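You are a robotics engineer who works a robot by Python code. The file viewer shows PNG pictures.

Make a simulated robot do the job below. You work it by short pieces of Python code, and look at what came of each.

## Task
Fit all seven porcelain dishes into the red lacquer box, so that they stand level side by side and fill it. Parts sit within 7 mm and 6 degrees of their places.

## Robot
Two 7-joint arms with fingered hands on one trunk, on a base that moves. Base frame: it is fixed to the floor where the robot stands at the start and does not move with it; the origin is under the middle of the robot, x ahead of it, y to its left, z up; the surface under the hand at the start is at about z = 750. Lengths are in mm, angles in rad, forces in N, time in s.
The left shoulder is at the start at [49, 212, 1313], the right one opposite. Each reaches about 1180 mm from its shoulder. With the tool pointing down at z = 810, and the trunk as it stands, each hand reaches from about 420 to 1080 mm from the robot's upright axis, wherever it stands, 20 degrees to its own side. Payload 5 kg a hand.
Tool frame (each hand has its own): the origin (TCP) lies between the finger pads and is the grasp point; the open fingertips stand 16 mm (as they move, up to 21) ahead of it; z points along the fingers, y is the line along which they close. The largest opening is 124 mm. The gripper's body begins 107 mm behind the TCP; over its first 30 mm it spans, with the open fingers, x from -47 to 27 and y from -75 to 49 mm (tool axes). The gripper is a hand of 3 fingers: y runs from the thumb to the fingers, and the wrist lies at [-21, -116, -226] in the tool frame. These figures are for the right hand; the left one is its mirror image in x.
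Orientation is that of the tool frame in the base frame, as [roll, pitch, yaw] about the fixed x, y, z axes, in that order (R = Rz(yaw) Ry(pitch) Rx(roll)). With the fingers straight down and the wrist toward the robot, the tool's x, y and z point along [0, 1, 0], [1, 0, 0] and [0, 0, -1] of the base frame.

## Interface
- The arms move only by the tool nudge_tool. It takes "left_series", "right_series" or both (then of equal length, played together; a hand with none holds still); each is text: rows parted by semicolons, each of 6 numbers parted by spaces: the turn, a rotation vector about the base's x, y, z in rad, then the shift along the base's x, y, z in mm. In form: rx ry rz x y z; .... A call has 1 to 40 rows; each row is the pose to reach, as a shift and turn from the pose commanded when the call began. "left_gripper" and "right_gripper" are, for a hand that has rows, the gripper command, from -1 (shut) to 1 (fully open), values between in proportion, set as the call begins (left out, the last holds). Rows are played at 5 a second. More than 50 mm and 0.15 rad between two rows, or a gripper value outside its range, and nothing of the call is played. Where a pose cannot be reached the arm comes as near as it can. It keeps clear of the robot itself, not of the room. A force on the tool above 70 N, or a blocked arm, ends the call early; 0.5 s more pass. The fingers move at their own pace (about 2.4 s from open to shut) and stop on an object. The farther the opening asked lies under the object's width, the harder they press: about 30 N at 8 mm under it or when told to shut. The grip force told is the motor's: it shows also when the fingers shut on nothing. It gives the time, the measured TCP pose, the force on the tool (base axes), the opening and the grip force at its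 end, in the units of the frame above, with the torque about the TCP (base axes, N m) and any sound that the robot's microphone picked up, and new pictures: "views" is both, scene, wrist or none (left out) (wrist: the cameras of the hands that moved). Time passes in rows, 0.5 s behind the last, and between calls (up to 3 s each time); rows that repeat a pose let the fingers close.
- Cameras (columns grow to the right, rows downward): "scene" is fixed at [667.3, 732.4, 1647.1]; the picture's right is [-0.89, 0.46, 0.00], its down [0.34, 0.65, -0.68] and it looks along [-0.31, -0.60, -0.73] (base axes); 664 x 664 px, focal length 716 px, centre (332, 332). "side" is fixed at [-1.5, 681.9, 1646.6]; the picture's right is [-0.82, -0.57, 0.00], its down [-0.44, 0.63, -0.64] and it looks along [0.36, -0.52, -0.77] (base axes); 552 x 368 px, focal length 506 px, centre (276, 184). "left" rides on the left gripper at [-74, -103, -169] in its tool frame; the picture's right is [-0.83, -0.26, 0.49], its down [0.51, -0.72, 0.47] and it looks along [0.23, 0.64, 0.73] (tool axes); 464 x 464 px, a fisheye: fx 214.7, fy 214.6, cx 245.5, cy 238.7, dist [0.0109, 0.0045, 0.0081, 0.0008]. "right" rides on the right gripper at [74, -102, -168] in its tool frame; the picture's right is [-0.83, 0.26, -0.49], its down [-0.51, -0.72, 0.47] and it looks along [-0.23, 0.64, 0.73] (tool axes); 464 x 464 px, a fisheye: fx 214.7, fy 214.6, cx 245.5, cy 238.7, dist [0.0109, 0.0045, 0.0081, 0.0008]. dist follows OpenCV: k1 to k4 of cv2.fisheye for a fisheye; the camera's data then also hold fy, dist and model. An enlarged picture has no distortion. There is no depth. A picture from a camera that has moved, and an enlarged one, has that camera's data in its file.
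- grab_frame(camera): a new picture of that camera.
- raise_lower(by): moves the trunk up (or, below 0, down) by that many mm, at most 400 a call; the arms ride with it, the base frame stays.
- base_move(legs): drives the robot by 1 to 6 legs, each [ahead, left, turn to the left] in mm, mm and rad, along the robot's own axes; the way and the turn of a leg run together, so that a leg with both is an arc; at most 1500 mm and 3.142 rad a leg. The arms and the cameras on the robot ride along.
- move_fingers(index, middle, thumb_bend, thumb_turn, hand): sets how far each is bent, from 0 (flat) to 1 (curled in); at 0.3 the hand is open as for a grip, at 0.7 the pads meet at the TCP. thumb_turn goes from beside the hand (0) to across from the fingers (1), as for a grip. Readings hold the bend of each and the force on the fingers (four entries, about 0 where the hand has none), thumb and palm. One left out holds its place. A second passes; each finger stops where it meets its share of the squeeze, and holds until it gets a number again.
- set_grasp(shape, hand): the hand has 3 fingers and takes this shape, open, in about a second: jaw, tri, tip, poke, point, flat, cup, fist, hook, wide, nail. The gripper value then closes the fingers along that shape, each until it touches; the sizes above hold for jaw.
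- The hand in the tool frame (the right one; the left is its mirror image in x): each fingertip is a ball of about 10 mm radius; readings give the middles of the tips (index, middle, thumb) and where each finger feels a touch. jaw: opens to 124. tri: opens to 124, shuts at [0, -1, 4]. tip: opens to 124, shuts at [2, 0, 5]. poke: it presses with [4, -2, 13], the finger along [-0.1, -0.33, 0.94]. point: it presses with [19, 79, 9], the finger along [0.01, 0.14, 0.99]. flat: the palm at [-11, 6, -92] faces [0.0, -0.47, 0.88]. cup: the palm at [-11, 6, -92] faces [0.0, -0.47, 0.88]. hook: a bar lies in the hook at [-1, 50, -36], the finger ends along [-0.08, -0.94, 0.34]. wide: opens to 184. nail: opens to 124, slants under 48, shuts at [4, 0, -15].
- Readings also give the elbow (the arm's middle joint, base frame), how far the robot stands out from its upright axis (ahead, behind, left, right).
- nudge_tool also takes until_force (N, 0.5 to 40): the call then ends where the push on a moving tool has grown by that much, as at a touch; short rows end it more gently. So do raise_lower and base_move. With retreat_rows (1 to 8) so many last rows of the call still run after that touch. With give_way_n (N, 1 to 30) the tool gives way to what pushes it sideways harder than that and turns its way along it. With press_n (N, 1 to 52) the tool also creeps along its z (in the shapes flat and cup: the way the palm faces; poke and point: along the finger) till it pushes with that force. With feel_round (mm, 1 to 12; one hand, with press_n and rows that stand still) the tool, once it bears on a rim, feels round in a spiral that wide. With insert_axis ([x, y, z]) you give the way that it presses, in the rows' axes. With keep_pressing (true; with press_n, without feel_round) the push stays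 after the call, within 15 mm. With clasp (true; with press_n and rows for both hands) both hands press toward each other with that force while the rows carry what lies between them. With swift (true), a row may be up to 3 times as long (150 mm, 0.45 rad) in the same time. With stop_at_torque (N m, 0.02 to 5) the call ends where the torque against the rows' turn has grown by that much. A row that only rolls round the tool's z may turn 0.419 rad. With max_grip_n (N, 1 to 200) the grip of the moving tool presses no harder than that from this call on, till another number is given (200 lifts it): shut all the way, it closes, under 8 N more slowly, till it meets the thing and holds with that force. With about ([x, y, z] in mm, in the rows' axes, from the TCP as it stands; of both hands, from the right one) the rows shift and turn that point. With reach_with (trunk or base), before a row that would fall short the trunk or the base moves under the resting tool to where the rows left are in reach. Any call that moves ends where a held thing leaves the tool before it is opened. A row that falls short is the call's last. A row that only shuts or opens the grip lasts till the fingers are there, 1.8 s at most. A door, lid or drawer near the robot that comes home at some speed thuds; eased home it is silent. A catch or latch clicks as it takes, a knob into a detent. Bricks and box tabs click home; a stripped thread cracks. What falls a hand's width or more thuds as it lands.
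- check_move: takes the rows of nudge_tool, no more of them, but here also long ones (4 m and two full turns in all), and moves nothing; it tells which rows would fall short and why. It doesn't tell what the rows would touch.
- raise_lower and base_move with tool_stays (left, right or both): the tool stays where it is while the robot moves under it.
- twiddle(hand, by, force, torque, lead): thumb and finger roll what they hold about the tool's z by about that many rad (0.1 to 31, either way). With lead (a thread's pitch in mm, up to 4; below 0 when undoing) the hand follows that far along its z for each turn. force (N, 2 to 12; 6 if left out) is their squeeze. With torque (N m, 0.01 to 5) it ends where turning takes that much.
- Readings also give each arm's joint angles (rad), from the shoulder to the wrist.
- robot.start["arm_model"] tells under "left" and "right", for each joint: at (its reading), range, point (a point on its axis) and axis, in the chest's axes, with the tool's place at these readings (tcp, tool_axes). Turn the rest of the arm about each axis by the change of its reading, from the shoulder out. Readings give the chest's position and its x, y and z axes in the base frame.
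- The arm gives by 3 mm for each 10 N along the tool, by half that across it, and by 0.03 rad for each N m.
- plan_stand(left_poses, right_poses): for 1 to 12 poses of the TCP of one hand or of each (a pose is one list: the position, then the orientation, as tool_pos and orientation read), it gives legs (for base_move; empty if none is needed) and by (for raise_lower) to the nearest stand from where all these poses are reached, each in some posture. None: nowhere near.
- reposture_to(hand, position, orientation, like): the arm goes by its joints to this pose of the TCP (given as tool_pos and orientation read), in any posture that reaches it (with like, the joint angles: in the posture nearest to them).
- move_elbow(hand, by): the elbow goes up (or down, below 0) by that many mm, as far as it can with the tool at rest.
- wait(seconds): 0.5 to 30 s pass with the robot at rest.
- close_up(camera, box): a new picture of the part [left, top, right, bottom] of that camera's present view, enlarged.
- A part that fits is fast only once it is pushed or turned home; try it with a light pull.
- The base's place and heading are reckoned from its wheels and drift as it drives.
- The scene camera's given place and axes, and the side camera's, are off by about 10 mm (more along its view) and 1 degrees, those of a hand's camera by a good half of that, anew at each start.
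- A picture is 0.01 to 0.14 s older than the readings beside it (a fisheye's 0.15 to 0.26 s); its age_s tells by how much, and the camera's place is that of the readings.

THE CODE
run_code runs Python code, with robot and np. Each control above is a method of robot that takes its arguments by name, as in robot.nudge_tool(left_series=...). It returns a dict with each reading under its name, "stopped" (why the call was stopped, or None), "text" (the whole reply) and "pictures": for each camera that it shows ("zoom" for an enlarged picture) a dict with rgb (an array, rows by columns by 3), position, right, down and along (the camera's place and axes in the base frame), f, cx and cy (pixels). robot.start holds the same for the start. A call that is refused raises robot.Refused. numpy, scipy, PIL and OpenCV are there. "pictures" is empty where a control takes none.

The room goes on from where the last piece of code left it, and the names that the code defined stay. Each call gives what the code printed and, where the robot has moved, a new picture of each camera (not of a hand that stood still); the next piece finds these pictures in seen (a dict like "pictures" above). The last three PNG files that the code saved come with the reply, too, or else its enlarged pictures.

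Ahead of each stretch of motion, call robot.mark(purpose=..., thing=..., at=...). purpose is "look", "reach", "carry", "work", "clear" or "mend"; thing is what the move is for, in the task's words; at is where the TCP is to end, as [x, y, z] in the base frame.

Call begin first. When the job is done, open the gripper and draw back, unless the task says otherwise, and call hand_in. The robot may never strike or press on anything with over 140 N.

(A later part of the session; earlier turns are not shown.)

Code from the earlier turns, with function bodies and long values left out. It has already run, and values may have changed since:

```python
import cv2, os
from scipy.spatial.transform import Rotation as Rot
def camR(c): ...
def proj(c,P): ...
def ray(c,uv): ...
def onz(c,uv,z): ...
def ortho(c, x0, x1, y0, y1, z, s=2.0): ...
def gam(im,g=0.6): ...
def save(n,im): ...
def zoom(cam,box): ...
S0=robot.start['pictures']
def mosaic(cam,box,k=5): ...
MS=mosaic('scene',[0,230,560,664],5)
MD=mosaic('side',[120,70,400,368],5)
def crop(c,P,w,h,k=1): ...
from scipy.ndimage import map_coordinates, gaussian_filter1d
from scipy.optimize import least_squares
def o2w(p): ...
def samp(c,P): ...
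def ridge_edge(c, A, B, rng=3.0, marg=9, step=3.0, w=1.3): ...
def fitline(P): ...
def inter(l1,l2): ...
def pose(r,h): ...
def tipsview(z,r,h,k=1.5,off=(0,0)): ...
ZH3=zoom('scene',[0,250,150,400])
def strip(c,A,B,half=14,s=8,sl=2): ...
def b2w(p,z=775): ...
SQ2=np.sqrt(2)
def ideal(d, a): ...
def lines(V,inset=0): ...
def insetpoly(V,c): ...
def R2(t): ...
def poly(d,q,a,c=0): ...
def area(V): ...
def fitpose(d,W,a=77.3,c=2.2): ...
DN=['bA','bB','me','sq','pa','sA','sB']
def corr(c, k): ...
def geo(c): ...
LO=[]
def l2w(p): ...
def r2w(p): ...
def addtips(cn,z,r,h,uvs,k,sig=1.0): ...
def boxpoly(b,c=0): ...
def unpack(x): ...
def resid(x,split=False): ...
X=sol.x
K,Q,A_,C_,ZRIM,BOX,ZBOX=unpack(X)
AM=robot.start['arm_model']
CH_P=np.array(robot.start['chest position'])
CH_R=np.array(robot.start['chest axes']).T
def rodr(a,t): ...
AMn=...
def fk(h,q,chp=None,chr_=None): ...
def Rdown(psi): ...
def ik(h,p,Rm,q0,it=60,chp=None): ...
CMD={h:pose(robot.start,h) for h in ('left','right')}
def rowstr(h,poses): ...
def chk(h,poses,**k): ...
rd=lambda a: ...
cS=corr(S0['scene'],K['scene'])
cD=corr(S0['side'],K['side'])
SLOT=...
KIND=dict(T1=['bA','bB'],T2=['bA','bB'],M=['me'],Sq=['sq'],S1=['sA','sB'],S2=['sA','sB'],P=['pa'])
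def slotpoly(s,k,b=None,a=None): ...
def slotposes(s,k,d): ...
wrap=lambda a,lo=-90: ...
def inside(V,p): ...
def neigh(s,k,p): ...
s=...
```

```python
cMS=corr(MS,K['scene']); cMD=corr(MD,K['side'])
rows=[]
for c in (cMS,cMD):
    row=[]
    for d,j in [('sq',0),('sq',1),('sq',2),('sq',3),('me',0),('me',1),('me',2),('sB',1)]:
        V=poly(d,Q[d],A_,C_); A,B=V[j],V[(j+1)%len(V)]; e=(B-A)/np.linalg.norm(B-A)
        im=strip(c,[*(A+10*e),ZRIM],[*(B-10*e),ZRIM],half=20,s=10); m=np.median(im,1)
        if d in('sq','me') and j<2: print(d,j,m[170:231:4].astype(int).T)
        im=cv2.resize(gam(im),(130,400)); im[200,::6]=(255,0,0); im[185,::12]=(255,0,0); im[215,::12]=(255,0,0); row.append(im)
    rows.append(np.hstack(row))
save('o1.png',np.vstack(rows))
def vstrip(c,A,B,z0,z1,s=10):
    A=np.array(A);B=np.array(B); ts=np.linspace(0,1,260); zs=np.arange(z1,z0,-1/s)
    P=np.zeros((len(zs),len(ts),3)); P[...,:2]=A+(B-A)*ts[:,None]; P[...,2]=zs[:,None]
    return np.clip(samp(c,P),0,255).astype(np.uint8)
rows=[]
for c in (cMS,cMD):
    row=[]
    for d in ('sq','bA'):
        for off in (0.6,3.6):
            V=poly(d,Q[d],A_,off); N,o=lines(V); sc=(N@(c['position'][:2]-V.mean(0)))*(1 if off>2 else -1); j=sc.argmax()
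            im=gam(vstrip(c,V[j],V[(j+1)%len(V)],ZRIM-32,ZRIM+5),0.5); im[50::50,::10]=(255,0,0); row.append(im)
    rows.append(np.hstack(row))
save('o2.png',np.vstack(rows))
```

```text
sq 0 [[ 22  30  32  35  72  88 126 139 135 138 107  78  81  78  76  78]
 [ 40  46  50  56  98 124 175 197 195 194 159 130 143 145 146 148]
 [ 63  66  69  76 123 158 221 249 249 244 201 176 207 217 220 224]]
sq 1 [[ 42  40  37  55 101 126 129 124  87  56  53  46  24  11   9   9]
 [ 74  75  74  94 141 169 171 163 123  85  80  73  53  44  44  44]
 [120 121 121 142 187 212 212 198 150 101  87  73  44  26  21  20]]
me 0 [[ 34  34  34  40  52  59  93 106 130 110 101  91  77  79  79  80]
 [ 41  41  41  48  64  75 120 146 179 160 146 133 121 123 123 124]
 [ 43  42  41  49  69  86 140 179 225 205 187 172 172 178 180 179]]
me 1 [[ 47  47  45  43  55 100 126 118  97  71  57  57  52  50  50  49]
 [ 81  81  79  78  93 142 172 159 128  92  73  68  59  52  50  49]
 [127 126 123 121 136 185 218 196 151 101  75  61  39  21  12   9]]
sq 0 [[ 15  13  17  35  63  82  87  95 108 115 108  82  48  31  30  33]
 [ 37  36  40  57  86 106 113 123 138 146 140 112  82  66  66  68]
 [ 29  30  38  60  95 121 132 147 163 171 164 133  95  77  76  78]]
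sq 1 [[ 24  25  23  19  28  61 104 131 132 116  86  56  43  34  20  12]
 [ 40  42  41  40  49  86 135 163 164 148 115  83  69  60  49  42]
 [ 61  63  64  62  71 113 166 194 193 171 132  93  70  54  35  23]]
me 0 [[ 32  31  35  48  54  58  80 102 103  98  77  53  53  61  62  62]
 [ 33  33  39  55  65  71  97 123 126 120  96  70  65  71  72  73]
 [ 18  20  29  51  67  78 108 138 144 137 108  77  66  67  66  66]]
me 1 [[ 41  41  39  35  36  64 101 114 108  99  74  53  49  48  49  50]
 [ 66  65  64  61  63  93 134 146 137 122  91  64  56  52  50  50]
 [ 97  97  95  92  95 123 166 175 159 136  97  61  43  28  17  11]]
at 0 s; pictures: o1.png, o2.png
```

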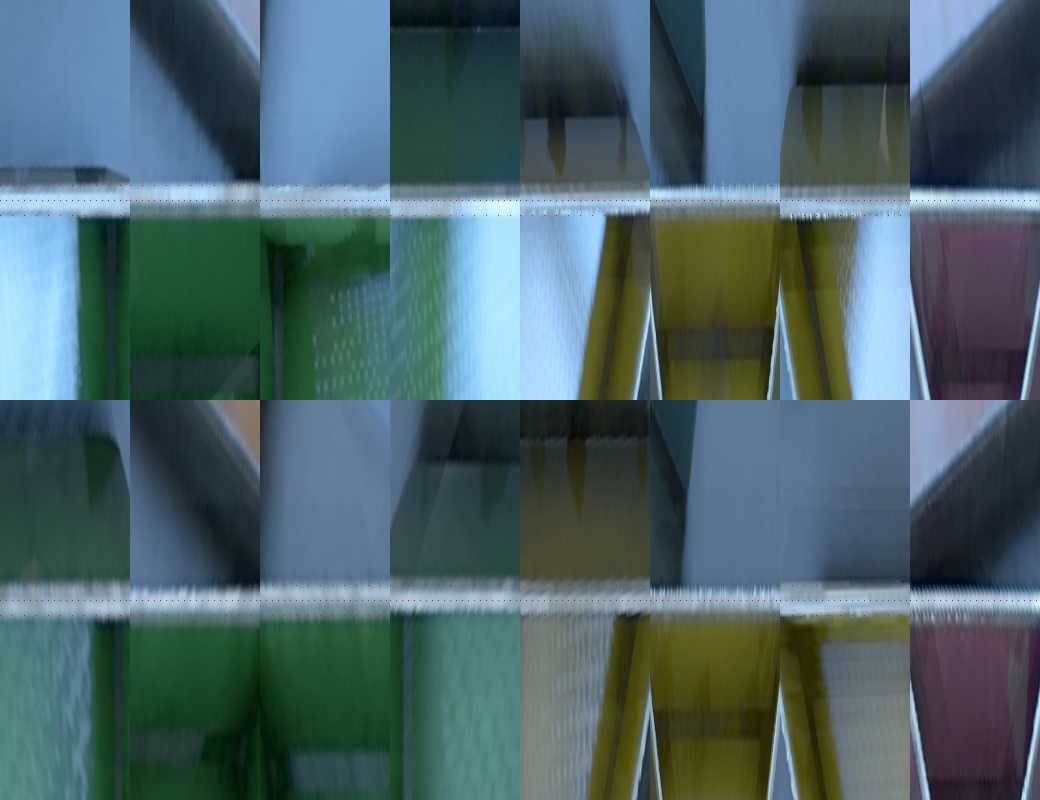

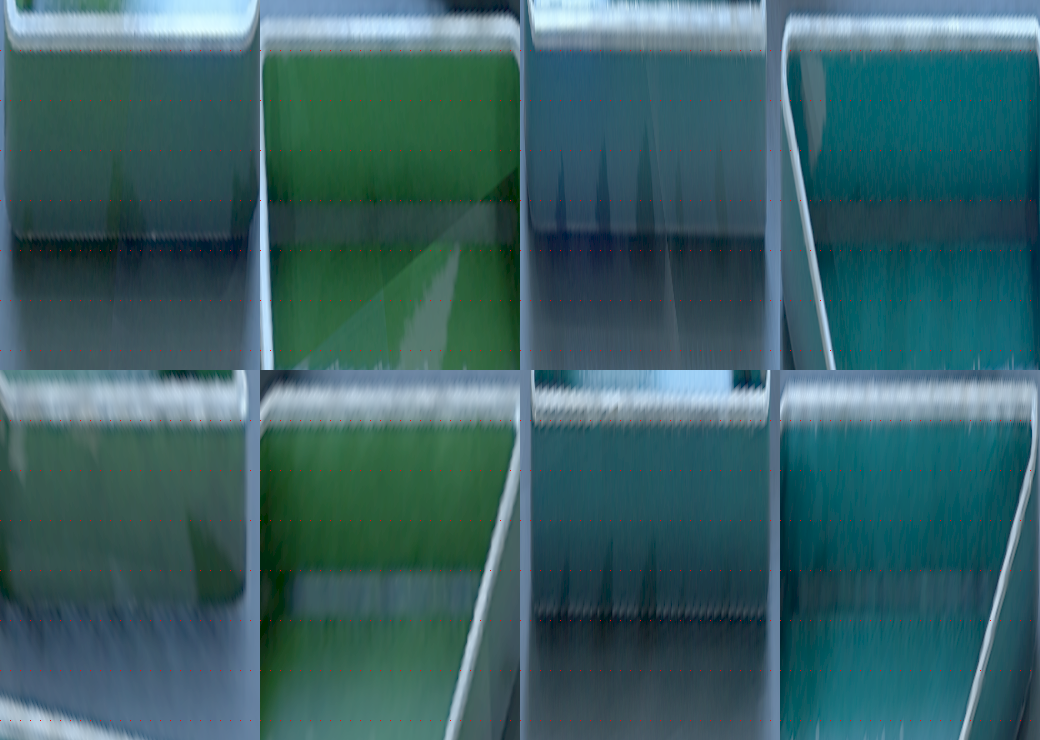

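```python
from scipy.spatial.transform import Slerp
LAST=robot.start
def cur(h='right'): return pose(LAST,h)
def heading(Rm): return np.degrees(np.arctan2(Rm[1,1],Rm[0,1]))
def bez(P,n=200):
    P=np.array(P,float); t=np.linspace(0,1,n)[:,None]
    while len(P)>1 or P.ndim==2:
        P=(P[:-1,None]*(1-t)+P[1:,None]*t) if P.ndim==2 else P[:-1]*(1-t)+P[1:]*t
        if len(P)==1: break
    return P[0]
def path(ctrl,R0,R1,n=None,vmax=42,wmax=0.13,r0=0.0,r1=1.0):
    C=bez(ctrl,400); s=np.concatenate([[0],np.cumsum(np.linalg.norm(np.diff(C,axis=0),axis=1))]); L=max(s[-1],1e-6)
    rv=Rot.from_matrix(R1@R0.T).as_rotvec()
    def mk(n):
        u=np.arange(0,n+1)/n; e=0.75*(3*u**2-2*u**3)+0.25*u
        P=np.stack([np.interp(e*L,s,C[:,k]) for k in range(3)],1) if s[-1]>1e-6 else np.repeat(C[:1],n+1,0)
        f=np.clip((e-r0)/(r1-r0),0,1)
        return P,f
    if n is None:
        for n in range(2,41):
            P,f=mk(n)
            if np.linalg.norm(np.diff(P,axis=0),axis=1).max()<=vmax and np.diff(f).max()*np.linalg.norm(rv)<=wmax: break
    P,f=mk(n)
    return [(P[i],Rot.from_rotvec(rv*f[i]).as_matrix()@R0) for i in range(1,n+1)]
def rows(h,poses):
    CMD[h]=cur(h); return rowstr(h,poses)
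def show(r,h='right'):
    global LAST; LAST=r
    p,Rm=pose(r,h)
    print('t',r['t'],'stop',r['stopped'],'p',p,'head %.2f'%heading(Rm),'tilt',np.degrees(Rm[:2,2]).round(2),'F',r[h+'_force'],'M',r[h+'_moment'],'w',r[h+'_gripper_width'],'gf',r[h+'_gripper_force'],'ff',r[h+'_finger forces'],'tips',r[h+'_fingertips'])
def go(poses,**k):
    r=robot.nudge_tool(right_series=rows('right',poses),**k); show(r); return r
gv=lambda w:w/62.0-1
def rounded(V,r,n=8):
    W=insetpoly(V,r); N,_=lines(V); out=[]
    for i in range(len(V)):
        a0=np.arctan2(-N[i-1,1],-N[i-1,0]); a1=np.arctan2(-N[i,1],-N[i,0]); a1+=2*np.pi*(a1<a0)
        out+=[W[i]+r*np.array([np.cos(a),np.sin(a)]) for a in np.linspace(a0,a1,n)]
    return np.array(out)
def pdist(V,p):
    A=V;B=np.roll(V,-1,0);E=B-A;t=np.clip(((p-A)*E).sum(1)/np.maximum((E*E).sum(1),1e-9),0,1); return np.linalg.norm(A+E*t[:,None]-p,axis=1).min()
def pinch(d,j,sg,off,q=None):
    q=Q[d] if q is None else q
    V=poly(d,q,A_,C_); N,_=lines(V); A,B=V[j],V[(j+1)%len(V)]; e=(B-A)/np.linalg.norm(B-A)
    p=(A+B)/2+e*off; y=-sg*N[j]; return p,wrap(np.degrees(np.arctan2(y[1],y[0]))),(q[:2]-p)@e
def room(d,j,sg,off,w,others):
    p,a,com=pinch(d,j,sg,off); Rm=rd(a); out=[]
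    for t in ([8.5,10.4+w/2],[-16,10.4+w/2],[0,-10.4-w/2]):
        c=p+(Rm@np.array([*t,0]))[:2]
        out.append(round(min(pdist(rounded(poly(o,Q[o],A_,C_),2.5),c) for o in others)-1.5-10.4,1))
    return off,out,'com %.0f'%com
left=list(DN)
for d,j,sg in [('me',1,-1),('sB',2,1),('sq',1,-1),('sA',1,1),('pa',0,-1)]:
    print(d,pinch(d,j,sg,0),[room(d,j,sg,o,18,left) for o in (-20,-15,-10,-5,0,5,10,15,20)]); left.remove(d)
# plate top
def tri(obs):
    Aa=np.zeros((3,3));b=np.zeros(3)
    for c,uv in obs:
        d=ray(c,uv); M=np.eye(3)-np.outer(d,d); Aa+=M; b+=M@c['position']
    return np.linalg.solve(Aa,b)
print('plate',tri([(cS,(268.5,539)),(cD,(157,218))]),'bowl',tri([(cS,(57,513)),(cD,(134,128))]))
```

```text
me (array([467.491, 107.76 ]), np.float64(83.43479781495415), np.float64(-2.7545913714733843e-14)) [(-20, [np.float64(5.1), np.float64(7.5), np.float64(-7.2)], 'com 20'), (-15, [np.float64(7.5), np.float64(7.5), np.float64(-8.4)], 'com 15'), (-10, [np.float64(7.5), np.float64(7.5), np.float64(-7.1)], 'com 10'), (-5, [np.float64(7.5), np.float64(7.5), np.float64(-3.4)], 'com 5'), (0, [np.float64(7.5), np.float64(7.5), np.float64(1.0)], 'com -0'), (5, [np.float64(7.5), np.float64(7.5), np.float64(5.8)], 'com -5'), (10, [np.float64(7.5), np.float64(6.9), np.float64(7.5)], 'com -10'), (15, [np.float64(7.5), np.float64(3.3), np.float64(7.5)], 'com -15'), (20, [np.float64(7.5), np.float64(-0.2), np.float64(7.5)], 'com -20')]
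sB (array([ 403.561, -106.662]), np.float64(63.30920306919134), np.float64(11.347781017871586)) [(-20, [np.float64(7.5), np.float64(8.6), np.float64(-8.7)], 'com 31'), (-15, [np.float64(7.5), np.float64(7.6), np.float64(-11.5)], 'com 26'), (-10, [np.float64(7.5), np.float64(7.5), np.float64(-8.0)], 'com 21'), (-5, [np.float64(7.5), np.float64(7.5), np.float64(-4.5)], 'com 16'), (0, [np.float64(7.5), np.float64(7.5), np.float64(-0.9)], 'com 11'), (5, [np.float64(7.5), np.float64(7.5), np.float64(2.6)], 'com 6'), (10, [np.float64(7.5), np.float64(7.5), np.float64(6.1)], 'com 1'), (15, [np.float64(7.5), np.float64(7.5), np.float64(7.5)], 'com -4'), (20, [np.float64(7.5), np.float64(7.5), np.float64(3.0)], 'com -9')]
sq (array([623.029, -98.501]), np.float64(78.39933262479431), np.float64(4.41304050338299e-14)) [(-20, [np.float64(-4.0), np.float64(7.5), np.float64(7.5)], 'com 20'), (-15, [np.float64(1.0), np.float64(7.5), np.float64(7.5)], 'com 15'), (-10, [np.float64(6.0), np.float64(7.5), np.float64(7.5)], 'com 10'), (-5, [np.float64(7.5), np.float64(7.5), np.float64(7.5)], 'com 5'), (0, [np.float64(7.5), np.float64(7.5), np.float64(7.5)], 'com 0'), (5, [np.float64(7.5), np.float64(3.5), np.float64(7.5)], 'com -5'), (10, [np.float64(7.5), np.float64(-1.5), np.float64(7.5)], 'com -10'), (15, [np.float64(7.5), np.float64(-6.5), np.float64(7.5)], 'com -15'), (20, [np.float64(7.5), np.float64(-11.5), np.float64(7.5)], 'com -20')]
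sA (array([344.593, 159.678]), np.float64(88.36885275993819), np.float64(-2.9429650878705334e-14)) [(-20, [np.float64(7.5), np.float64(7.5), np.float64(-4.8)], 'com 20'), (-15, [np.float64(7.5), np.float64(7.5), np.float64(-1.3)], 'com 15'), (-10, [np.float64(7.5), np.float64(7.5), np.float64(2.2)], 'com 10'), (-5, [np.float64(7.5), np.float64(7.5), np.float64(5.8)], 'com 5'), (0, [np.float64(7.5), np.float64(7.5), np.float64(7.5)], 'com -0'), (5, [np.float64(7.5), np.float64(7.5), np.float64(5.8)], 'com -5'), (10, [np.float64(7.5), np.float64(7.5), np.float64(2.2)], 'com -10'), (15, [np.float64(7.5), np.float64(7.5), np.float64(-1.3)], 'com -15'), (20, [np.float64(7.5), np.float64(7.5), np.float64(-4.8)], 'com -20')]
pa (array([563.363, 156.964]), np.float64(-6.702842852462226), np.float64(36.40292046676308)) [(-20, [np.float64(-3.2), np.float64(-3.3), np.float64(7.5)], 'com 56'), (-15, [np.float64(-6.7), np.float64(0.2), np.float64(7.5)], 'com 51'), (-10, [np.float64(-10.2), np.float64(3.7), np.float64(7.5)], 'com 46'), (-5, [np.float64(-10.0), np.float64(7.3), np.float64(7.5)], 'com 41'), (0, [np.float64(-6.5), np.float64(7.5), np.float64(7.5)], 'com 36'), (5, [np.float64(-3.0), np.float64(7.5), np.float64(7.5)], 'com 31'), (10, [np.float64(0.6), np.float64(7.5), np.float64(7.5)], 'com 26'), (15, [np.float64(4.1), np.float64(5.0), np.float64(7.5)], 'com 21'), (20, [np.float64(7.5), np.float64(1.5), np.float64(7.5)], 'com 16')]
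plate [555.035 325.12  807.259] bowl [783.186 163.983 806.85 ]
at 0 s; pictures: none, as the robot has not moved
```

```python
pg,ag,_=pinch('me',1,-1,8)
tgt=np.array([*pg,ZRIM+30]); p0,R0=cur('right')
PR=path([p0,(p0+tgt)/2+[-40,15,40],tgt+[0,0,70],tgt],R0,rd(ag),r1=0.92); n=len(PR)
pl,Rl=cur('left'); PL=path([pl,np.array([400,750,975.])],Rl,rd(-50),n=n)
print(n,robot.check_move(right_series=rows('right',PR),left_series=rows('left',PL))['text'])
robot.mark(purpose='reach',thing='yellow triangular dish',at=[*map(float,pg),float(ZRIM+2)])
r=robot.nudge_tool(right_series=rows('right',PR),left_series=rows('left',PL),right_gripper=gv(18)); show(r); print(r['text']); print(tgt,ag)
```

```text
17 every row is in reach
left fingertips at the last pose, as now bent (base frame): [[439.0, 690.0, 971.0], [458.0, 706.0, 970.0], [354.0, 805.0, 973.0]]
right fingertips at the last pose, as now bent (base frame): [[475.0, 179.0, 802.0], [500.0, 177.0, 801.0], [467.0, 35.0, 804.0]]
t 3.9 stop None p [476.8 106.3 806.2] head 83.55 tilt [ 0.08 -0.27] F [0.2, 0.2, 0.5] M [-0.01, 0.02, -0.02] w 18.5 gf 0.1 ff [0.0, 0.0, 0.0, 0.0, 0.0, 0.0] tips [[8.1, 18.3, 5.3], [-14.7, 19.0, 5.5], [-0.4, -18.8, 2.3]]
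t: 3.9
left_tool_pos: [400.9, 749.8, 976.2]
left_orientation: [-3.139, 0.003, 0.697]
left_force: [0.4, 0.4, 0.7]
left_moment: [0.01, 0.03, -0.03]
left_gripper_width: 123.6
left_gripper_force: 0.1
left_shape: jaw
left_bend: [0.3, 0.3, 0.3, 0.97]
left_finger forces: [0.1, 0.0, 0.1, 0.0, 0.1, 0.1]
left_fingertips: [[-8.5, 71.2, 3.7], [16.0, 70.5, 5.3], [-0.2, -71.6, 1.5]]
left_joint angles: [0.005, 0.965, 0.85, 1.532, 1.587, -1.744, -1.21]
left_elbow: [-12.3, 620.5, 1068.7]
right_tool_pos: [476.8, 106.3, 806.2]
right_orientation: [-3.137, 0.002, 3.029]
right_force: [0.2, 0.2, 0.5]
right_moment: [-0.01, 0.02, -0.02]
right_gripper_width: 18.5
right_gripper_force: 0.1
right_shape: jaw
right_bend: [0.64, 0.64, 0.64, 1.0]
right_finger forces: [0.0, 0.0, 0.0, 0.0, 0.0, 0.0]
right_fingertips: [[8.1, 18.3, 5.3], [-14.7, 19.0, 5.5], [-0.4, -18.8, 2.3]]
right_joint angles: [0.888, 0.471, -1.047, 2.009, 0.909, -1.21, -0.298]
right_elbow: [293.6, -401.6, 946.0]
left joints allow a turn about the tool's z of: [2.094, -2.618]
right joints allow a turn about the tool's z of: [2.618, -3.316]
trunk travel left (down, up): [-500.0, 63.0]
robot x, y, heading: [1.5, -1.0, -0.001]
stands out: [539.0, 260.0, 918.0, 489.0]
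chest position: [29.8, 0.9, 1319.8]
chest axes: [[0.9424, 0.0, -0.3346], [0.0, 1.0, 0.0], [0.3346, 0.0, 0.9424]]
[475.439 106.846 805.028] 83.43479781495415
at 4 s; pictures: scene, right, left, side
```

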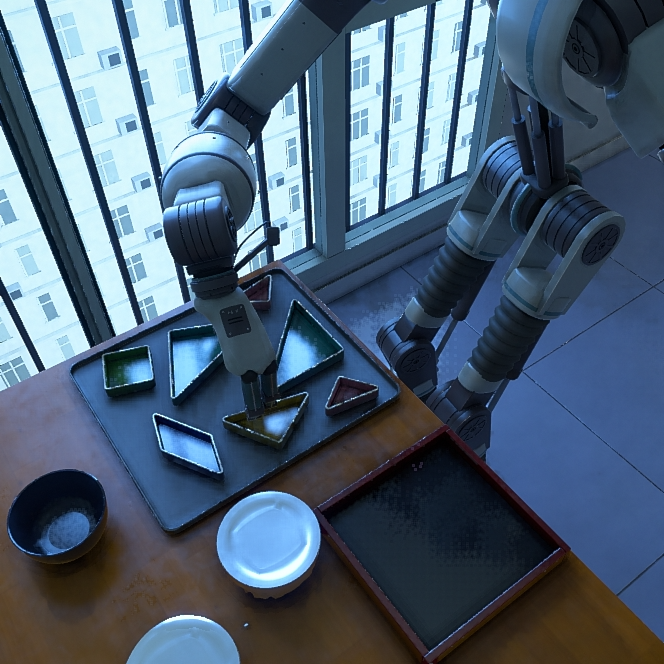

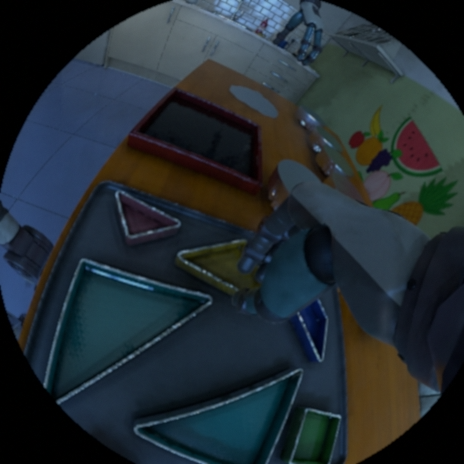

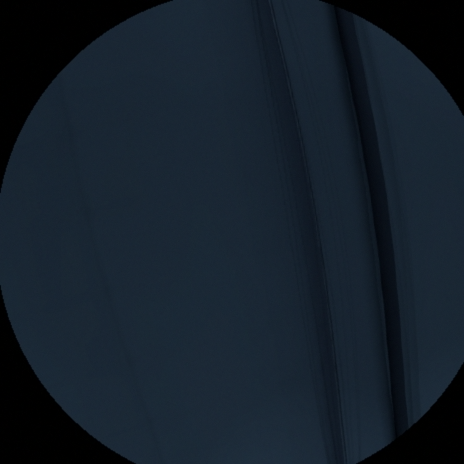

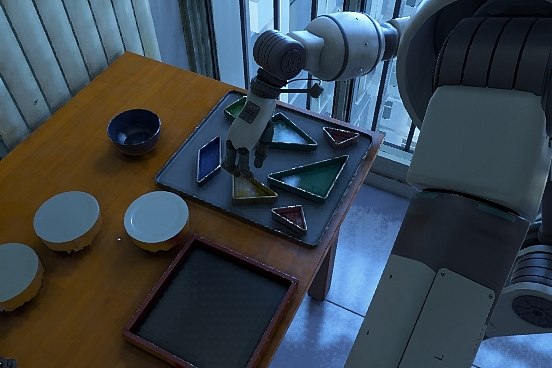

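```python
R1_=LAST
def snap(cam,pts,k=5,pad=6):
    c=corr(S0[cam],K[cam]); uv=proj(c,np.array(pts,float)); H,W=S0[cam]['rgb'].shape[:2]
    l,t=np.maximum(np.floor(uv.min(0)-pad),0).astype(int); r,b=np.minimum(np.ceil(uv.max(0)+pad),[W,H]).astype(int)
    m=mosaic(cam,[int(l),int(t),int(r),int(b)],k); m['fl']=m['rgb'].astype(np.float32); return m
def around(p,rad,z0,z1): return [[p[0]+a*rad,p[1]+b*rad,z] for a in(-1,1) for b in(-1,1) for z in(z0,z1)]
p,Rm=cur()
ZA=snap('scene',around(p,35,785,850),5,2); ZB=snap('side',around(p,35,785,850),5,2)
save('o1.png',tipsview(corr(ZA,K['scene']),LAST,'right',2)); save('o2.png',tipsview(corr(ZB,K['side']),LAST,'right',3))
ZC=zoom('right',[170,200,330,360]); save('o3.png',tipsview(corr(ZC,K['right']),LAST,'right',2))
BS=snap('scene',[[*v,z] for v in boxpoly(BOX,-14) for z in(750,780)]); BD=snap('side',[[*v,z] for v in boxpoly(BOX,-14) for z in(750,780)])
RC1=seen['right']
```

```text
[464.425 558.095]
[316.378 608.582]
[334.022 375.238]
[349.193 603.289]
[233.566 529.308]
[478.1   417.811]
[438.304 346.814]
[524.738 393.71 ]
[431.355 517.056]
at 4 s; pictures: o1.png, o2.png, o3.png
```

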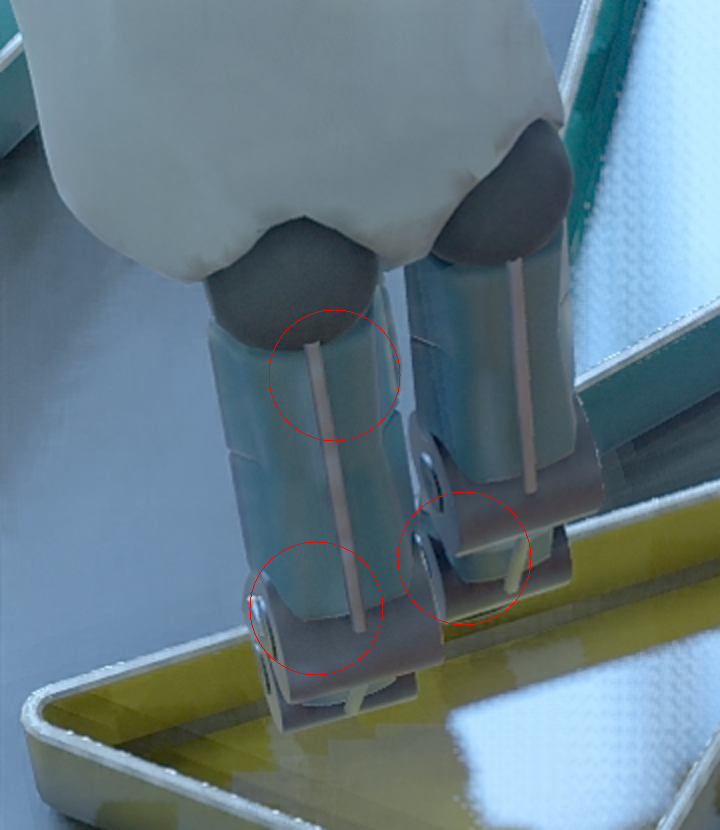

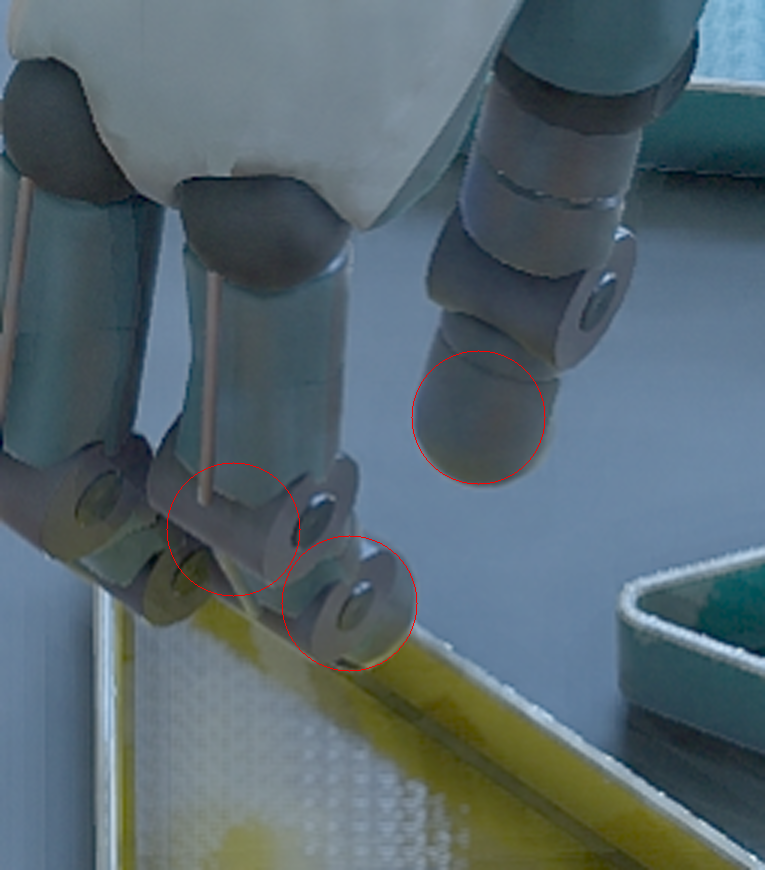

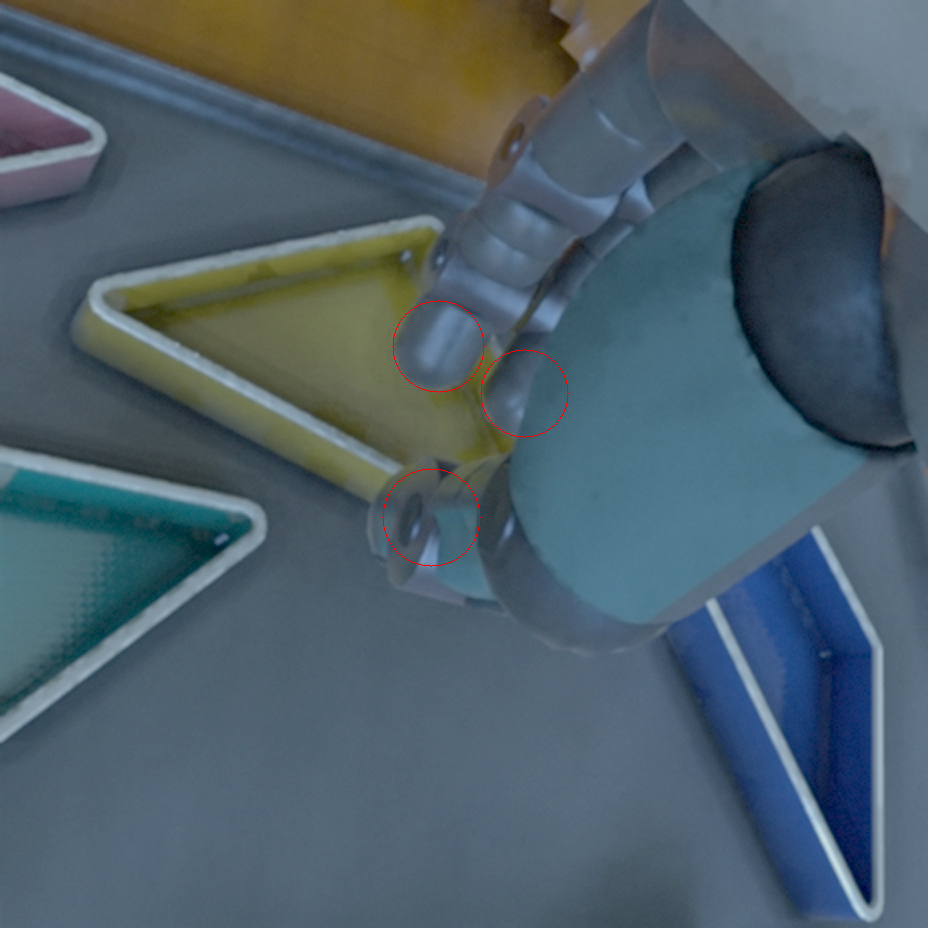

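```python
def ontoolx(c,uv,r,x):
    p,Rm=pose(r,'right'); o=Rm.T@(c['position']-p); d=Rm.T@ray(c,np.array(uv,float)); return o+d*(x-o[0])/d[0]
cz=corr(ZB,K['side'])
print('index PIP',ontoolx(cz,np.array([317,513])/3,R1_,20.5),'DIP',ontoolx(cz,np.array([357,603])/3,R1_,20),'thumb IP',ontoolx(cz,np.array([600,300])/3,R1_,12.5))
print('middle PIP',ontoolx(cz,np.array([98,500])/3,R1_,-2.5),'DIP',ontoolx(cz,np.array([190,575])/3,R1_,-3))
cz=corr(ZH3,K['scene']); print('open: index PIP',ontoolx(cz,np.array([133,498])/1.5,robot.start,21.5),'DIP',ontoolx(cz,np.array([128,622])/1.5,robot.start,21),'thumb IP',ontoolx(cz,np.array([817,321])/1.5,robot.start,12.5))
def prep(c):
    if 'fl' not in c: c['fl']=c['rgb'].astype(np.float32)
    return c
def ridge(c,A,B,nrm,rng=2.0,marg=8,step=4.0,w=1.5,clip=105,sig=3):
    Ln=np.linalg.norm(B-A);e=(B-A)/Ln;n=np.cross(nrm,e)
    ts=np.linspace(marg,Ln-marg,max(2,int((Ln-2*marg)/step)+1)); ds=np.arange(-rng-3.5,rng+3.51,0.1)
    P=A+(ts[:,None,None,None]+np.linspace(-step/2,step/2,7)[None,:,None,None])*e+ds[None,None,:,None]*n
    v=samp(c,P); ok=(v.sum(-1)>0).all((1,2)); 
    g=np.log(np.minimum(np.minimum(v[...,0],v[...,2]*0.9),clip)+12).mean(1)
    dg=gaussian_filter1d(g,sig,axis=1,order=1)*10; k=int(round(w*10))
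    a=np.roll(dg,k,1); b=-np.roll(dg,-k,1); sc=np.minimum(a,b)+0.3*(a+b); sc[:,np.abs(ds)>rng]=-9
    i=sc.argmax(1); q=np.minimum(a,b)[np.arange(len(i)),i]*ok*(np.abs(ds[i])<rng-0.05)
    return A+ts[:,None]*e+ds[i][:,None]*n,q
def dishobs(cn,c,d,q,z,rng=1.5,qmin=0.08,**k):
    V=poly(d,q,A_,C_); out=[]; cc=corr(prep(c),K[cn])
    for j in range(len(V)):
        P,s=ridge(cc,np.array([*V[j],z]),np.array([*V[(j+1)%len(V)],z]),[0,0,1],rng=rng,**k); P=P[s>qmin]
        if len(P)<6: continue
        l=fitline(P); good=np.abs(l[2])<0.35
        if good.sum()<6 or good.mean()<0.6: continue
        e=np.array([-l[1][1],l[1][0]]); t=(P[good,:2]-l[0])@e
        out.append((cn,geo(c),proj(cc,np.array([[*(l[0]+e*tt),z] for tt in (t.min(),t.max())])),d,j))
    return out
LOold=list(LO)
LO=[o for o in LOold if o[3]=='box' and o[0]!='left']+[o for o in LOold if o[0]=='right']
for cn,c in (('scene',MS),('side',MD)):
    for d in DN: LO+=[o+(0.2,) for o in dishobs(cn,c,d,Q[d],ZRIM)]
ZW=[zoom('right',b) for b in ([40,170,240,370],[30,240,250,460],[130,290,360,464],[170,200,340,380])]
for z in ZW:
    for d in DN: LO+=[o+(0.4,) for o in dishobs('right',z,d,Q[d],ZRIM,rng=4,clip=90)]
addtips('side',ZB,R1_,'right',[(350,604),None,(483,419)],3,0.7)
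addtips('right',ZC,R1_,'right',[(440,346),None,None],2,0.7)
def solve():
    global X,K,Q,A_,C_,ZRIM,BOX,ZBOX
    sol=least_squares(resid,X,loss='soft_l1',x_scale='jac'); X=sol.x
    K,Q,A_,C_,ZRIM,BOX,ZBOX=unpack(X); sd=np.sqrt(np.diag(np.linalg.inv(sol.jac.T@sol.jac)))
    print(len(LO),sol.cost); print(K); print(Q); print(A_,C_,ZRIM,BOX,ZBOX); print('sd',sd[24:27],sd[45:])
    r,r2,pr=resid(X,True); print([(o[0],o[3],int(o[4]),np.round(v*o[5],1)) for o,v in zip(LO,r) if np.abs(v).max()>1.8]); print(np.round(r2,1).tolist())
solve()
cb=corr(BS,K['scene']); cd=corr(BD,K['side']); V=boxpoly(BOX); rows_=[]
for j in range(4):
    row=[]
    for c in (cb,cd):
        im=gam(strip(c,[*V[j],ZBOX],[*V[(j+1)%4],ZBOX]),0.5); im=cv2.resize(im,(440,224)); im[112,::8]=(0,255,0); im[32,::8]=(0,255,0); row.append(im)
    rows_.append(np.hstack(row))
save('o1.png',np.vstack(rows_))
```

```text
index PIP [ 20.5    34.865 -38.724] DIP [ 20.     28.015 -12.719] thumb IP [ 12.5   -32.354 -21.701]
middle PIP [ -2.5    54.859 -41.468] DIP [ -3.     38.789 -10.697]
open: index PIP [ 21.5    55.08  -43.899] DIP [ 21.     65.021 -16.164] thumb IP [ 12.5   -64.207 -23.102]
102 56.723753327395016
{'scene': array([ 0.01 ,  0.013, -0.005,  4.492, -2.313,  1.204]), 'side': array([-0.001,  0.006, -0.003, -2.845, -3.399,  7.653]), 'right': array([ -0.008,   0.008,  -0.007,   3.448,  -0.183, -14.184]), 'left': array([ 0.   , -0.008, -0.003,  3.114,  0.362,  7.013])}
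{'bA': array([515.279, -43.984,   1.281]), 'bB': array([366.851,  24.724,  -1.424]), 'me': array([470.158, 131.518,  -2.47 ]), 'sq': array([630.83 , -62.05 ,  -1.772]), 'pa': array([595.418, 116.816,  -1.686]), 'sA': array([344.098, 144.087,   0.759]), 'sB': array([ 383.537, -121.895,   -2.034])}
77.36116868460417 2.284839259054753 774.8238084318723 [348.534 401.294   0.147 219.99  219.783] 778.7419970649405
sd [0.271 0.333 0.003] [0.247 0.099 0.595 1.101 0.899 0.003 0.475 0.492 0.726]
[('scene', 'me', 0, array([-0.1,  0.5])), ('scene', 'sq', 0, array([ 0.1, -0.4])), ('scene', 'sA', 0, array([-0.4,  0.2])), ('scene', 'sB', 1, array([ 0.3, -0.8])), ('right', 'pa', 2, array([-1. , -0.8]))]
[[0.2, -0.3], [0.0, -1.1], [0.1, -0.9], [0.7, 0.0], [0.5, -0.8], [-1.5, 2.1], [-2.1, 1.6], [0.9, -4.2], [0.5, -1.0], [0.6, 0.9], [-0.9, 0.0], [0.0, -0.3], [-0.8, -0.4], [-1.5, 0.0]]
at 4 s; pictures: o1.png
```

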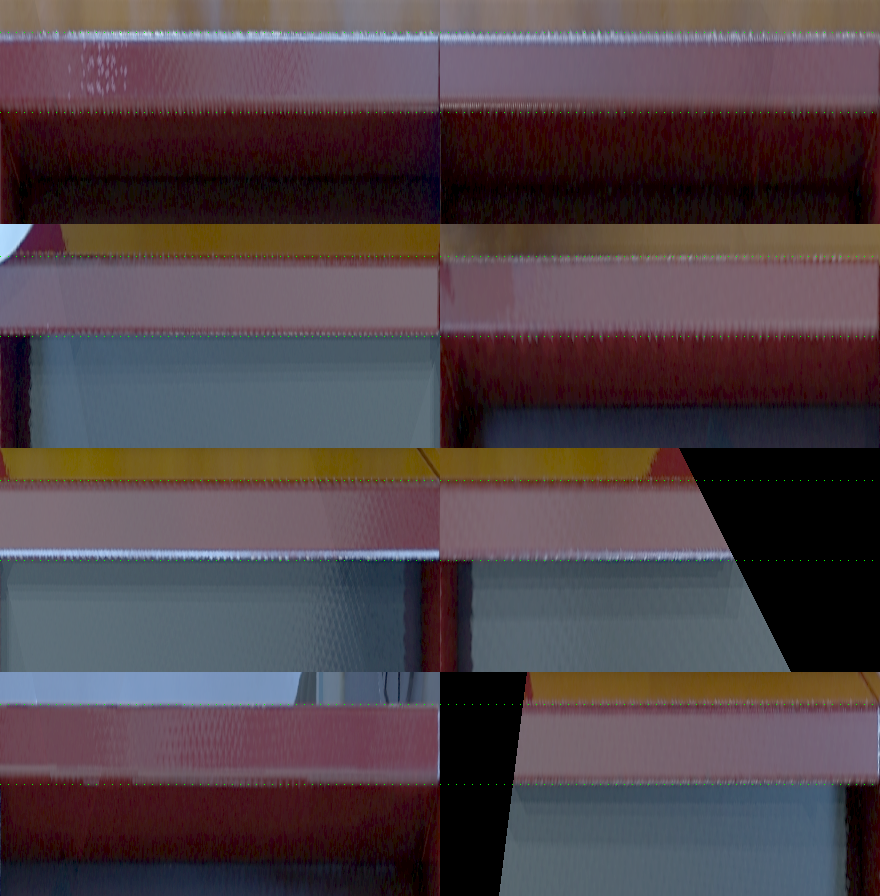

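```python
def line(p1,R1=None,n=None,vmax=10):
    p0,R0=cur(); R1=R0 if R1 is None else R1
    return path([p0,np.array(p1,float)],R0,R1,n=n,vmax=vmax)
def hold(n=2): return [cur()]*n
pg,ag,_=pinch('me',1,-1,8)
r=go(line([*pg,774.6],rd(ag),n=5),until_force=2.5)
if r['stopped'] is None:
    r=go(hold(3),right_gripper=-1,max_grip_n=15)
print(r['text'])
```

```text
t 5.7 stop None p [474.5 106.2 774.2] head 83.60 tilt [-0.11  0.57] F [-0.6, -0.8, 0.1] M [0.02, -0.04, -0.01] w 18.5 gf 0.0 ff [0.1, 0.6, 0.1, 0.1, 0.0, 0.1] tips [[8.1, 18.3, 5.3], [-14.7, 19.0, 5.5], [-0.4, -18.8, 2.3]]
t 7.3 stop None p [474.5 106.4 774. ] head 83.72 tilt [-0.07  0.44] F [1.0, 0.4, 0.4] M [-0.02, -0.01, 0.0] w 0.1 gf 14.3 ff [9.7, 5.2, 0.1, 0.0, 13.5, 0.1] tips [[8.1, 7.8, 6.0], [-16.0, 8.2, 4.9], [0.6, -10.0, 2.4]]
t: 7.3
left_tool_pos: [401.0, 749.9, 976.1]
left_orientation: [-3.14, 0.003, 0.699]
left_force: [-0.5, 0.1, -0.4]
left_mean force: [-0.01, -0.15, -0.06]
left_moment: [0.0, -0.01, 0.01]
left_gripper_width: 123.6
left_gripper_force: 0.0
left_shape: jaw
left_bend: [0.3, 0.3, 0.3, 0.97]
left_finger forces: [0.2, 0.0, 0.0, 0.0, 0.0, 0.1]
left_fingertips: [[-8.5, 71.2, 3.7], [16.0, 70.5, 5.3], [-0.2, -71.6, 1.5]]
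left_joint angles: [0.005, 0.965, 0.848, 1.532, 1.585, -1.744, -1.208]
left_elbow: [-12.3, 620.5, 1068.7]
right_tool_pos: [474.5, 106.4, 774.0]
right_orientation: [3.134, -0.002, 3.032]
right_force: [1.0, 0.4, 0.4]
right_mean force: [-0.13, 0.34, 0.12]
right_moment: [-0.02, -0.01, 0.0]
right_gripper_width: 0.1
right_gripper_force: 14.3
right_shape: jaw
right_bend: [0.7, 0.7, 0.7, 1.0]
right_finger forces: [9.7, 5.2, 0.1, 0.0, 13.5, 0.1]
right_fingertips: [[8.1, 7.8, 6.0], [-16.0, 8.2, 4.9], [0.6, -10.0, 2.4]]
right_touch: [[8.6, 2.7, 5.3], [-14.8, 0.6, 4.3], [-0.8, -2.5, 3.0]]
right_joint angles: [0.855, 0.471, -1.061, 1.963, 0.899, -1.15, -0.34]
right_elbow: [279.8, -402.4, 938.0]
right joints allow a turn about the tool's z of: [2.793, -3.316]
trunk travel left (down, up): [-500.0, 63.0]
robot x, y, heading: [1.5, -1.0, -0.001]
stands out: [540.0, 260.0, 918.0, 489.0]
chest position: [29.9, 0.9, 1319.7]
chest axes: [[0.9423, 0.0, -0.3347], [0.0, 1.0, 0.0], [0.3347, 0.0, 0.9423]]
at 7 s; pictures: scene, right, side
```

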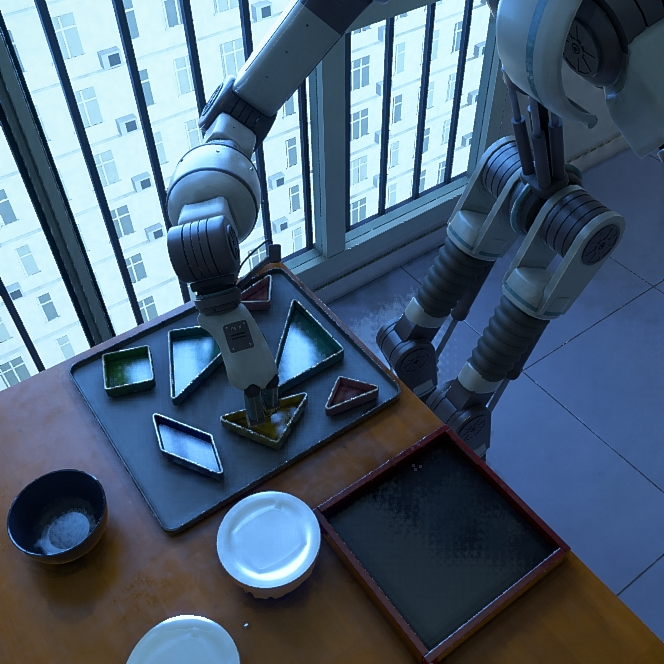

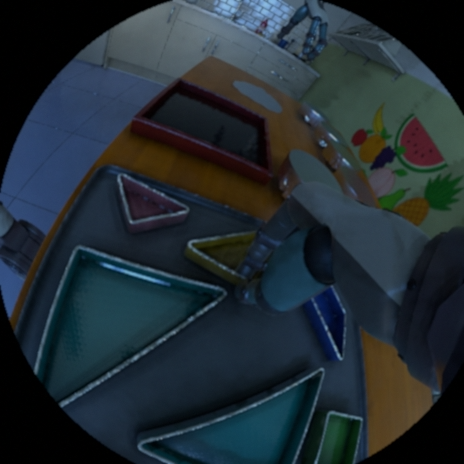

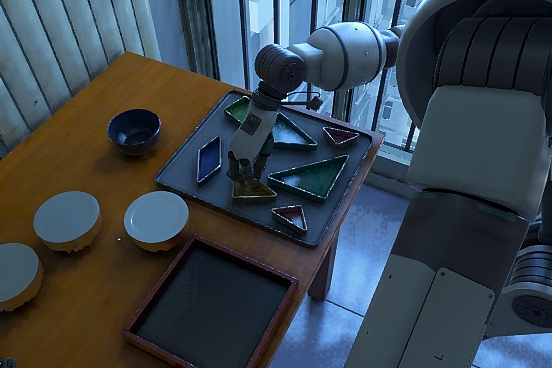

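```python
def T3(q,z): return np.array([q[0],q[1],z]),Rot.from_euler('z',q[2]).as_matrix()
def rim3(d,T): V=insetpoly(ideal(d,A_),C_); return np.c_[V,np.zeros(len(V))]@T[1].T+T[0]
def views(pts,hand=True,k=5):
    v=[('scene',snap('scene',pts,k)),('side',snap('side',pts,k))]
    if hand:
        c=corr(robot.grab_frame(camera='right')['pictures']['right'],K['right']); uv=proj(c,np.array(pts,float))
        m=(uv.min(0)+uv.max(0))/2; h=min((uv.max(0)-uv.min(0)).max()/2+8,125)
        l,t=np.clip(m-h,0,464-2*h); v.append(('right',prep(zoom('right',[int(l),int(t),int(l+2*h),int(t+2*h)]))))
    return v
def track(d,T,vs,rngs=(4,2,1.2,1.0),flat=None,use=('scene','side'),verbose=True,qmin=0.08):
    p,Rm=T; p=p.copy()
    for rng in rngs:
        V=rim3(d,(p,Rm)); ob=[]
        for cn,c in vs:
            if cn not in use: continue
            cc=corr(c,K[cn])
            for j in range(len(V)):
                P,s=ridge(cc,V[j],V[(j+1)%len(V)],Rm[:,2],rng=rng,clip=90 if cn=='right' else 105,marg=7); P=P[s>qmin]
                if len(P)>=3: ob.append((cn,j,cc['position'],ray(cc,proj(cc,P))))
        N,o=lines(insetpoly(ideal(d,A_),C_))
        def f(x,split=False):
            Rn=Rot.from_rotvec(x[3:]/50).as_matrix()@Rm; pn=p+x[:3]; out=[]
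            for cn,j,o3,dr in ob:
                ol=Rn.T@(o3-pn); dl=dr@Rn; P=ol+dl*(-ol[2]/dl[:,2])[:,None]; out.append(P[:,:2]@N[j]-o[j])
            if split: return out
            pr=x*0.02
            if flat is not None: pr=np.concatenate([pr,Rn[:2,2]*3000,[(pn[2]-flat)*30] if flat>0 else []])
            return np.concatenate(out+[pr])
        s=least_squares(f,np.zeros(6),loss='cauchy',f_scale=max(0.2,rng/5))
        res=f(s.x,True); Rm=Rot.from_rotvec(s.x[3:]/50).as_matrix()@Rm; p=p+s.x[:3]
    if verbose:
        print(d,'p',p.round(2),'yaw %.2f'%np.degrees(np.arctan2(Rm[1,0],Rm[0,0])),'up(deg)',np.degrees(Rm[:2,2]).round(2),'|',' '.join('%s%d:%d/%+.2f'%(o_[0][:2],o_[1],(np.abs(r_)<0.4).sum(),np.median(r_)) for o_,r_ in zip(ob,res)))
    return p,Rm
def overlay(vs,items,name='o1.png',H=560,box=False):
    ims=[]
    for cn,c in vs:
        cc=corr(c,K[cn]); k=H/c['rgb'].shape[0]; im=cv2.resize(gam(c['rgb']),None,fx=k,fy=k,interpolation=cv2.INTER_AREA if k<1 else cv2.INTER_CUBIC)
        for V,col in items:
            for j in range(len(V)):
                for t in np.linspace(0,1,12):
                    u=proj(cc,V[j]+(V[(j+1)%len(V)]-V[j])*t)*k-0.5
                    if np.abs(u).max()<5000: cv2.circle(im,(int(u[0]*8),int(u[1]*8)),8,col,-1,cv2.LINE_AA,3)
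        ims.append(im)
    save(name,np.hstack(ims))
def grow(V,m=12): c=V.mean(0); return c+(V-c)*(1+m/np.linalg.norm(V-c,axis=1))[:,None]
def inhand(T,r=None): p,Rm=pose(LAST if r is None else r,'right'); return Rm.T@(T[0]-p),Rm.T@T[1]
def world(G,P=None): p,Rm=cur() if P is None else P; return p+Rm@G[0],Rm@G[1]
def toolfor(T,G): Rm=T[1]@G[1].T; return T[0]-Rm@G[0],Rm
T0=T3(Q['me'],ZRIM); vs=views(grow(rim3('me',T0)))
print(Q['me'],np.degrees(Q['me'][2]))
T=track('me',T0,vs); T2_=track('me',T,vs,use=('scene','side','right')); overlay(vs,[(rim3('me',T),(255,0,0))])
G=inhand(T); print(G)
```

```text
[470.158 131.518  -2.47 ] -141.52119585333577
me p [472.39 129.78 775.  ] yaw -142.94 up(deg) [-0.28  0.16] | sc0:17/+0.01 sc1:20/+0.00 sc2:21/-0.02 si0:21/+0.01 si1:18/-0.12 si2:3/-0.56
me p [472.55 130.87 776.43] yaw -142.59 up(deg) [-0.68  0.66] | sc0:14/+0.31 sc1:20/+0.10 sc2:21/-0.01 si0:20/-0.04 si1:13/-0.22 si2:7/+0.30 ri0:20/+0.02 ri1:5/+0.50
(array([ 4.654, 23.017, -0.812]), array([[ 0.727, -0.686,  0.007],
       [-0.686, -0.727,  0.01 ],
       [-0.002, -0.012, -1.   ]]))
at 7 s; pictures: none, as the robot has not moved
```

```python
from scipy.optimize import linprog
SN=list(SLOT); ASG=dict(M='me',S1='sB',Sq='sq',S2='sA',P='pa',T2='bA',T1='bB')
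def layout(wts,fixed={},verbose=True):
    # translations of each slot from nominal; returns dict of poses
    Aub=[];bub=[];nm=[]; co=C_-1.5; Nb,ob=lines(boxpoly(BOX))
    for i,s in enumerate(SN):
        V=slotpoly(s,0); V=V if area(V)>0 else V[::-1]; N,o=lines(V)
        for j in range(len(V)):
            A,B=V[j],V[(j+1)%len(V)]
            for nb in dict.fromkeys(neigh(s,0,A+(B-A)*t-N[j]*5) for t in (.3,.7)):
                row=np.zeros(15); row[2*i:2*i+2]=-N[j]
                if nb=='wall': k=(Nb@N[j]).argmax(); g0=o[j]+co-ob[k]
                else:
                    i2=SN.index(nb)
                    if i2<i: continue
                    row[2*i2:2*i2+2]=N[j]; g0=2*co
                row[14]=wts(s,nb); Aub.append(row); bub.append(g0); nm.append((s,nb))
    Aub=np.array(Aub);bub=np.array(bub)
    from scipy.optimize import minimize
    w=Aub[:,14]; x=minimize(lambda x:np.log(np.exp(-8*(bub-Aub[:,:14]@x)/w).sum())+1e-4*x@x,np.zeros(14)).x
    if verbose: print([(n,round(float(g),1)) for n,g in zip(nm,bub-Aub[:,:14]@x)]); print({s:x[2*i:2*i+2].round(1) for i,s in enumerate(SN)})
    return {s:x[2*i:2*i+2] for i,s in enumerate(SN)}
SH=layout(lambda s,n:1)
SH=layout(lambda s,n:2.6 if 'T1' in(s,n) else (1.8 if 'P' in (s,n) and 'M' not in (s,n) and 'T2' not in (s,n) else 1))
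def slotT(s,z,near):
    qs=slotposes(s,0,ASG[s]); q=min(qs,key=lambda q:abs(wrap(np.degrees(q[2])-near,-180))).copy(); q[:2]+=SH[s]; return T3(q,z)
Tm=slotT('M',ZBOX+32,-172); print(Tm); pt,Rt=toolfor(Tm,G); print(pt,heading(Rt),np.degrees(Rt[:2,2]))
for a,xy in ((-10,(420,760)),(-20,(420,760)),(0,(440,770))):
    q,e,mg,pts=ik('left',np.array([*xy,976]),rd(a),LAST['left_joint angles'],20); cam=np.array([*xy,976])+rd(a)@[-74,-103,-169]
    u=pts[5]-pts[3]; u/=np.linalg.norm(u); print(a,q,np.linalg.norm(np.cross(cam-pts[3],u)),pts[3],pts[5])
pts=fk('left',LAST['left_joint angles'])[2]; cam=cur('left')[0]+cur('left')[1]@[-74,-103,-169]; u=pts[5]-pts[4]; u/=np.linalg.norm(u); print(np.linalg.norm(np.cross(cam-pts[4],u)))
```

```text
[(('T1', 'wall'), 1.4), (('T1', 'S1'), 1.5), (('T1', 'Sq'), 1.5), (('T1', 'T2'), 1.4), (('T2', 'S2'), 1.5), (('T2', 'P'), 1.5), (('T2', 'wall'), 1.4), (('M', 'wall'), 1.4), (('M', 'P'), 1.5), (('M', 'Sq'), 1.5), (('M', 'wall'), 1.4), (('Sq', 'S1'), 1.5), (('Sq', 'S2'), 1.5), (('S1', 'wall'), 1.5), (('S2', 'P'), 1.5), (('P', 'wall'), 1.5)]
{'T1': array([-0.1,  0.1]), 'T2': array([-0., -0.]), 'M': array([-0. , -0.2]), 'Sq': array([-0.1, -0.1]), 'S1': array([-0.1, -0. ]), 'S2': array([ 0. , -0.1]), 'P': array([ 0.1, -0.2])}
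[(('T1', 'wall'), 2.1), (('T1', 'S1'), 2.3), (('T1', 'Sq'), 2.6), (('T1', 'T2'), 2.2), (('T2', 'S2'), 1.0), (('T2', 'P'), 1.1), (('T2', 'wall'), 0.9), (('M', 'wall'), 1.1), (('M', 'P'), 1.1), (('M', 'Sq'), 1.1), (('M', 'wall'), 1.1), (('Sq', 'S1'), 1.0), (('Sq', 'S2'), 1.0), (('S1', 'wall'), 1.0), (('S2', 'P'), 1.6), (('P', 'wall'), 1.6)]
{'T1': array([-1.2,  0.6]), 'T2': array([-0.8,  2.2]), 'M': array([0.3, 0.2]), 'Sq': array([1. , 0.3]), 'S1': array([0.4, 0.4]), 'S2': array([ 1.4, -0.1]), 'P': array([ 1.5, -0.1])}
(array([410.28 , 484.369, 810.742]), array([[-0.989,  0.146,  0.   ],
       [-0.146, -0.989, -0.   ],
       [-0.   ,  0.   ,  1.   ]]))
[400.921 462.843 809.67 ] 55.0813870397151 [-0.016  0.7  ]
-10 [-0.182  0.914  0.94   1.726  1.372 -1.363 -0.548] 92.80541654177865 [ -67.269  609.169 1069.469] [ 309.697  801.062 1201.502]
-20 [-0.187  0.957  0.922  1.663  1.488 -1.397 -0.731] 82.7584732649735 [ -59.577  620.21  1084.615] [ 318.504  819.586 1201.504]
0 [-0.133  0.913  0.902  1.734  1.246 -1.328 -0.362] 101.53691643399316 [ -54.786  608.423 1062.728] [ 324.24   791.29  1201.501]
37.30142697846176
at 7 s; pictures: none, as the robot has not moved
```

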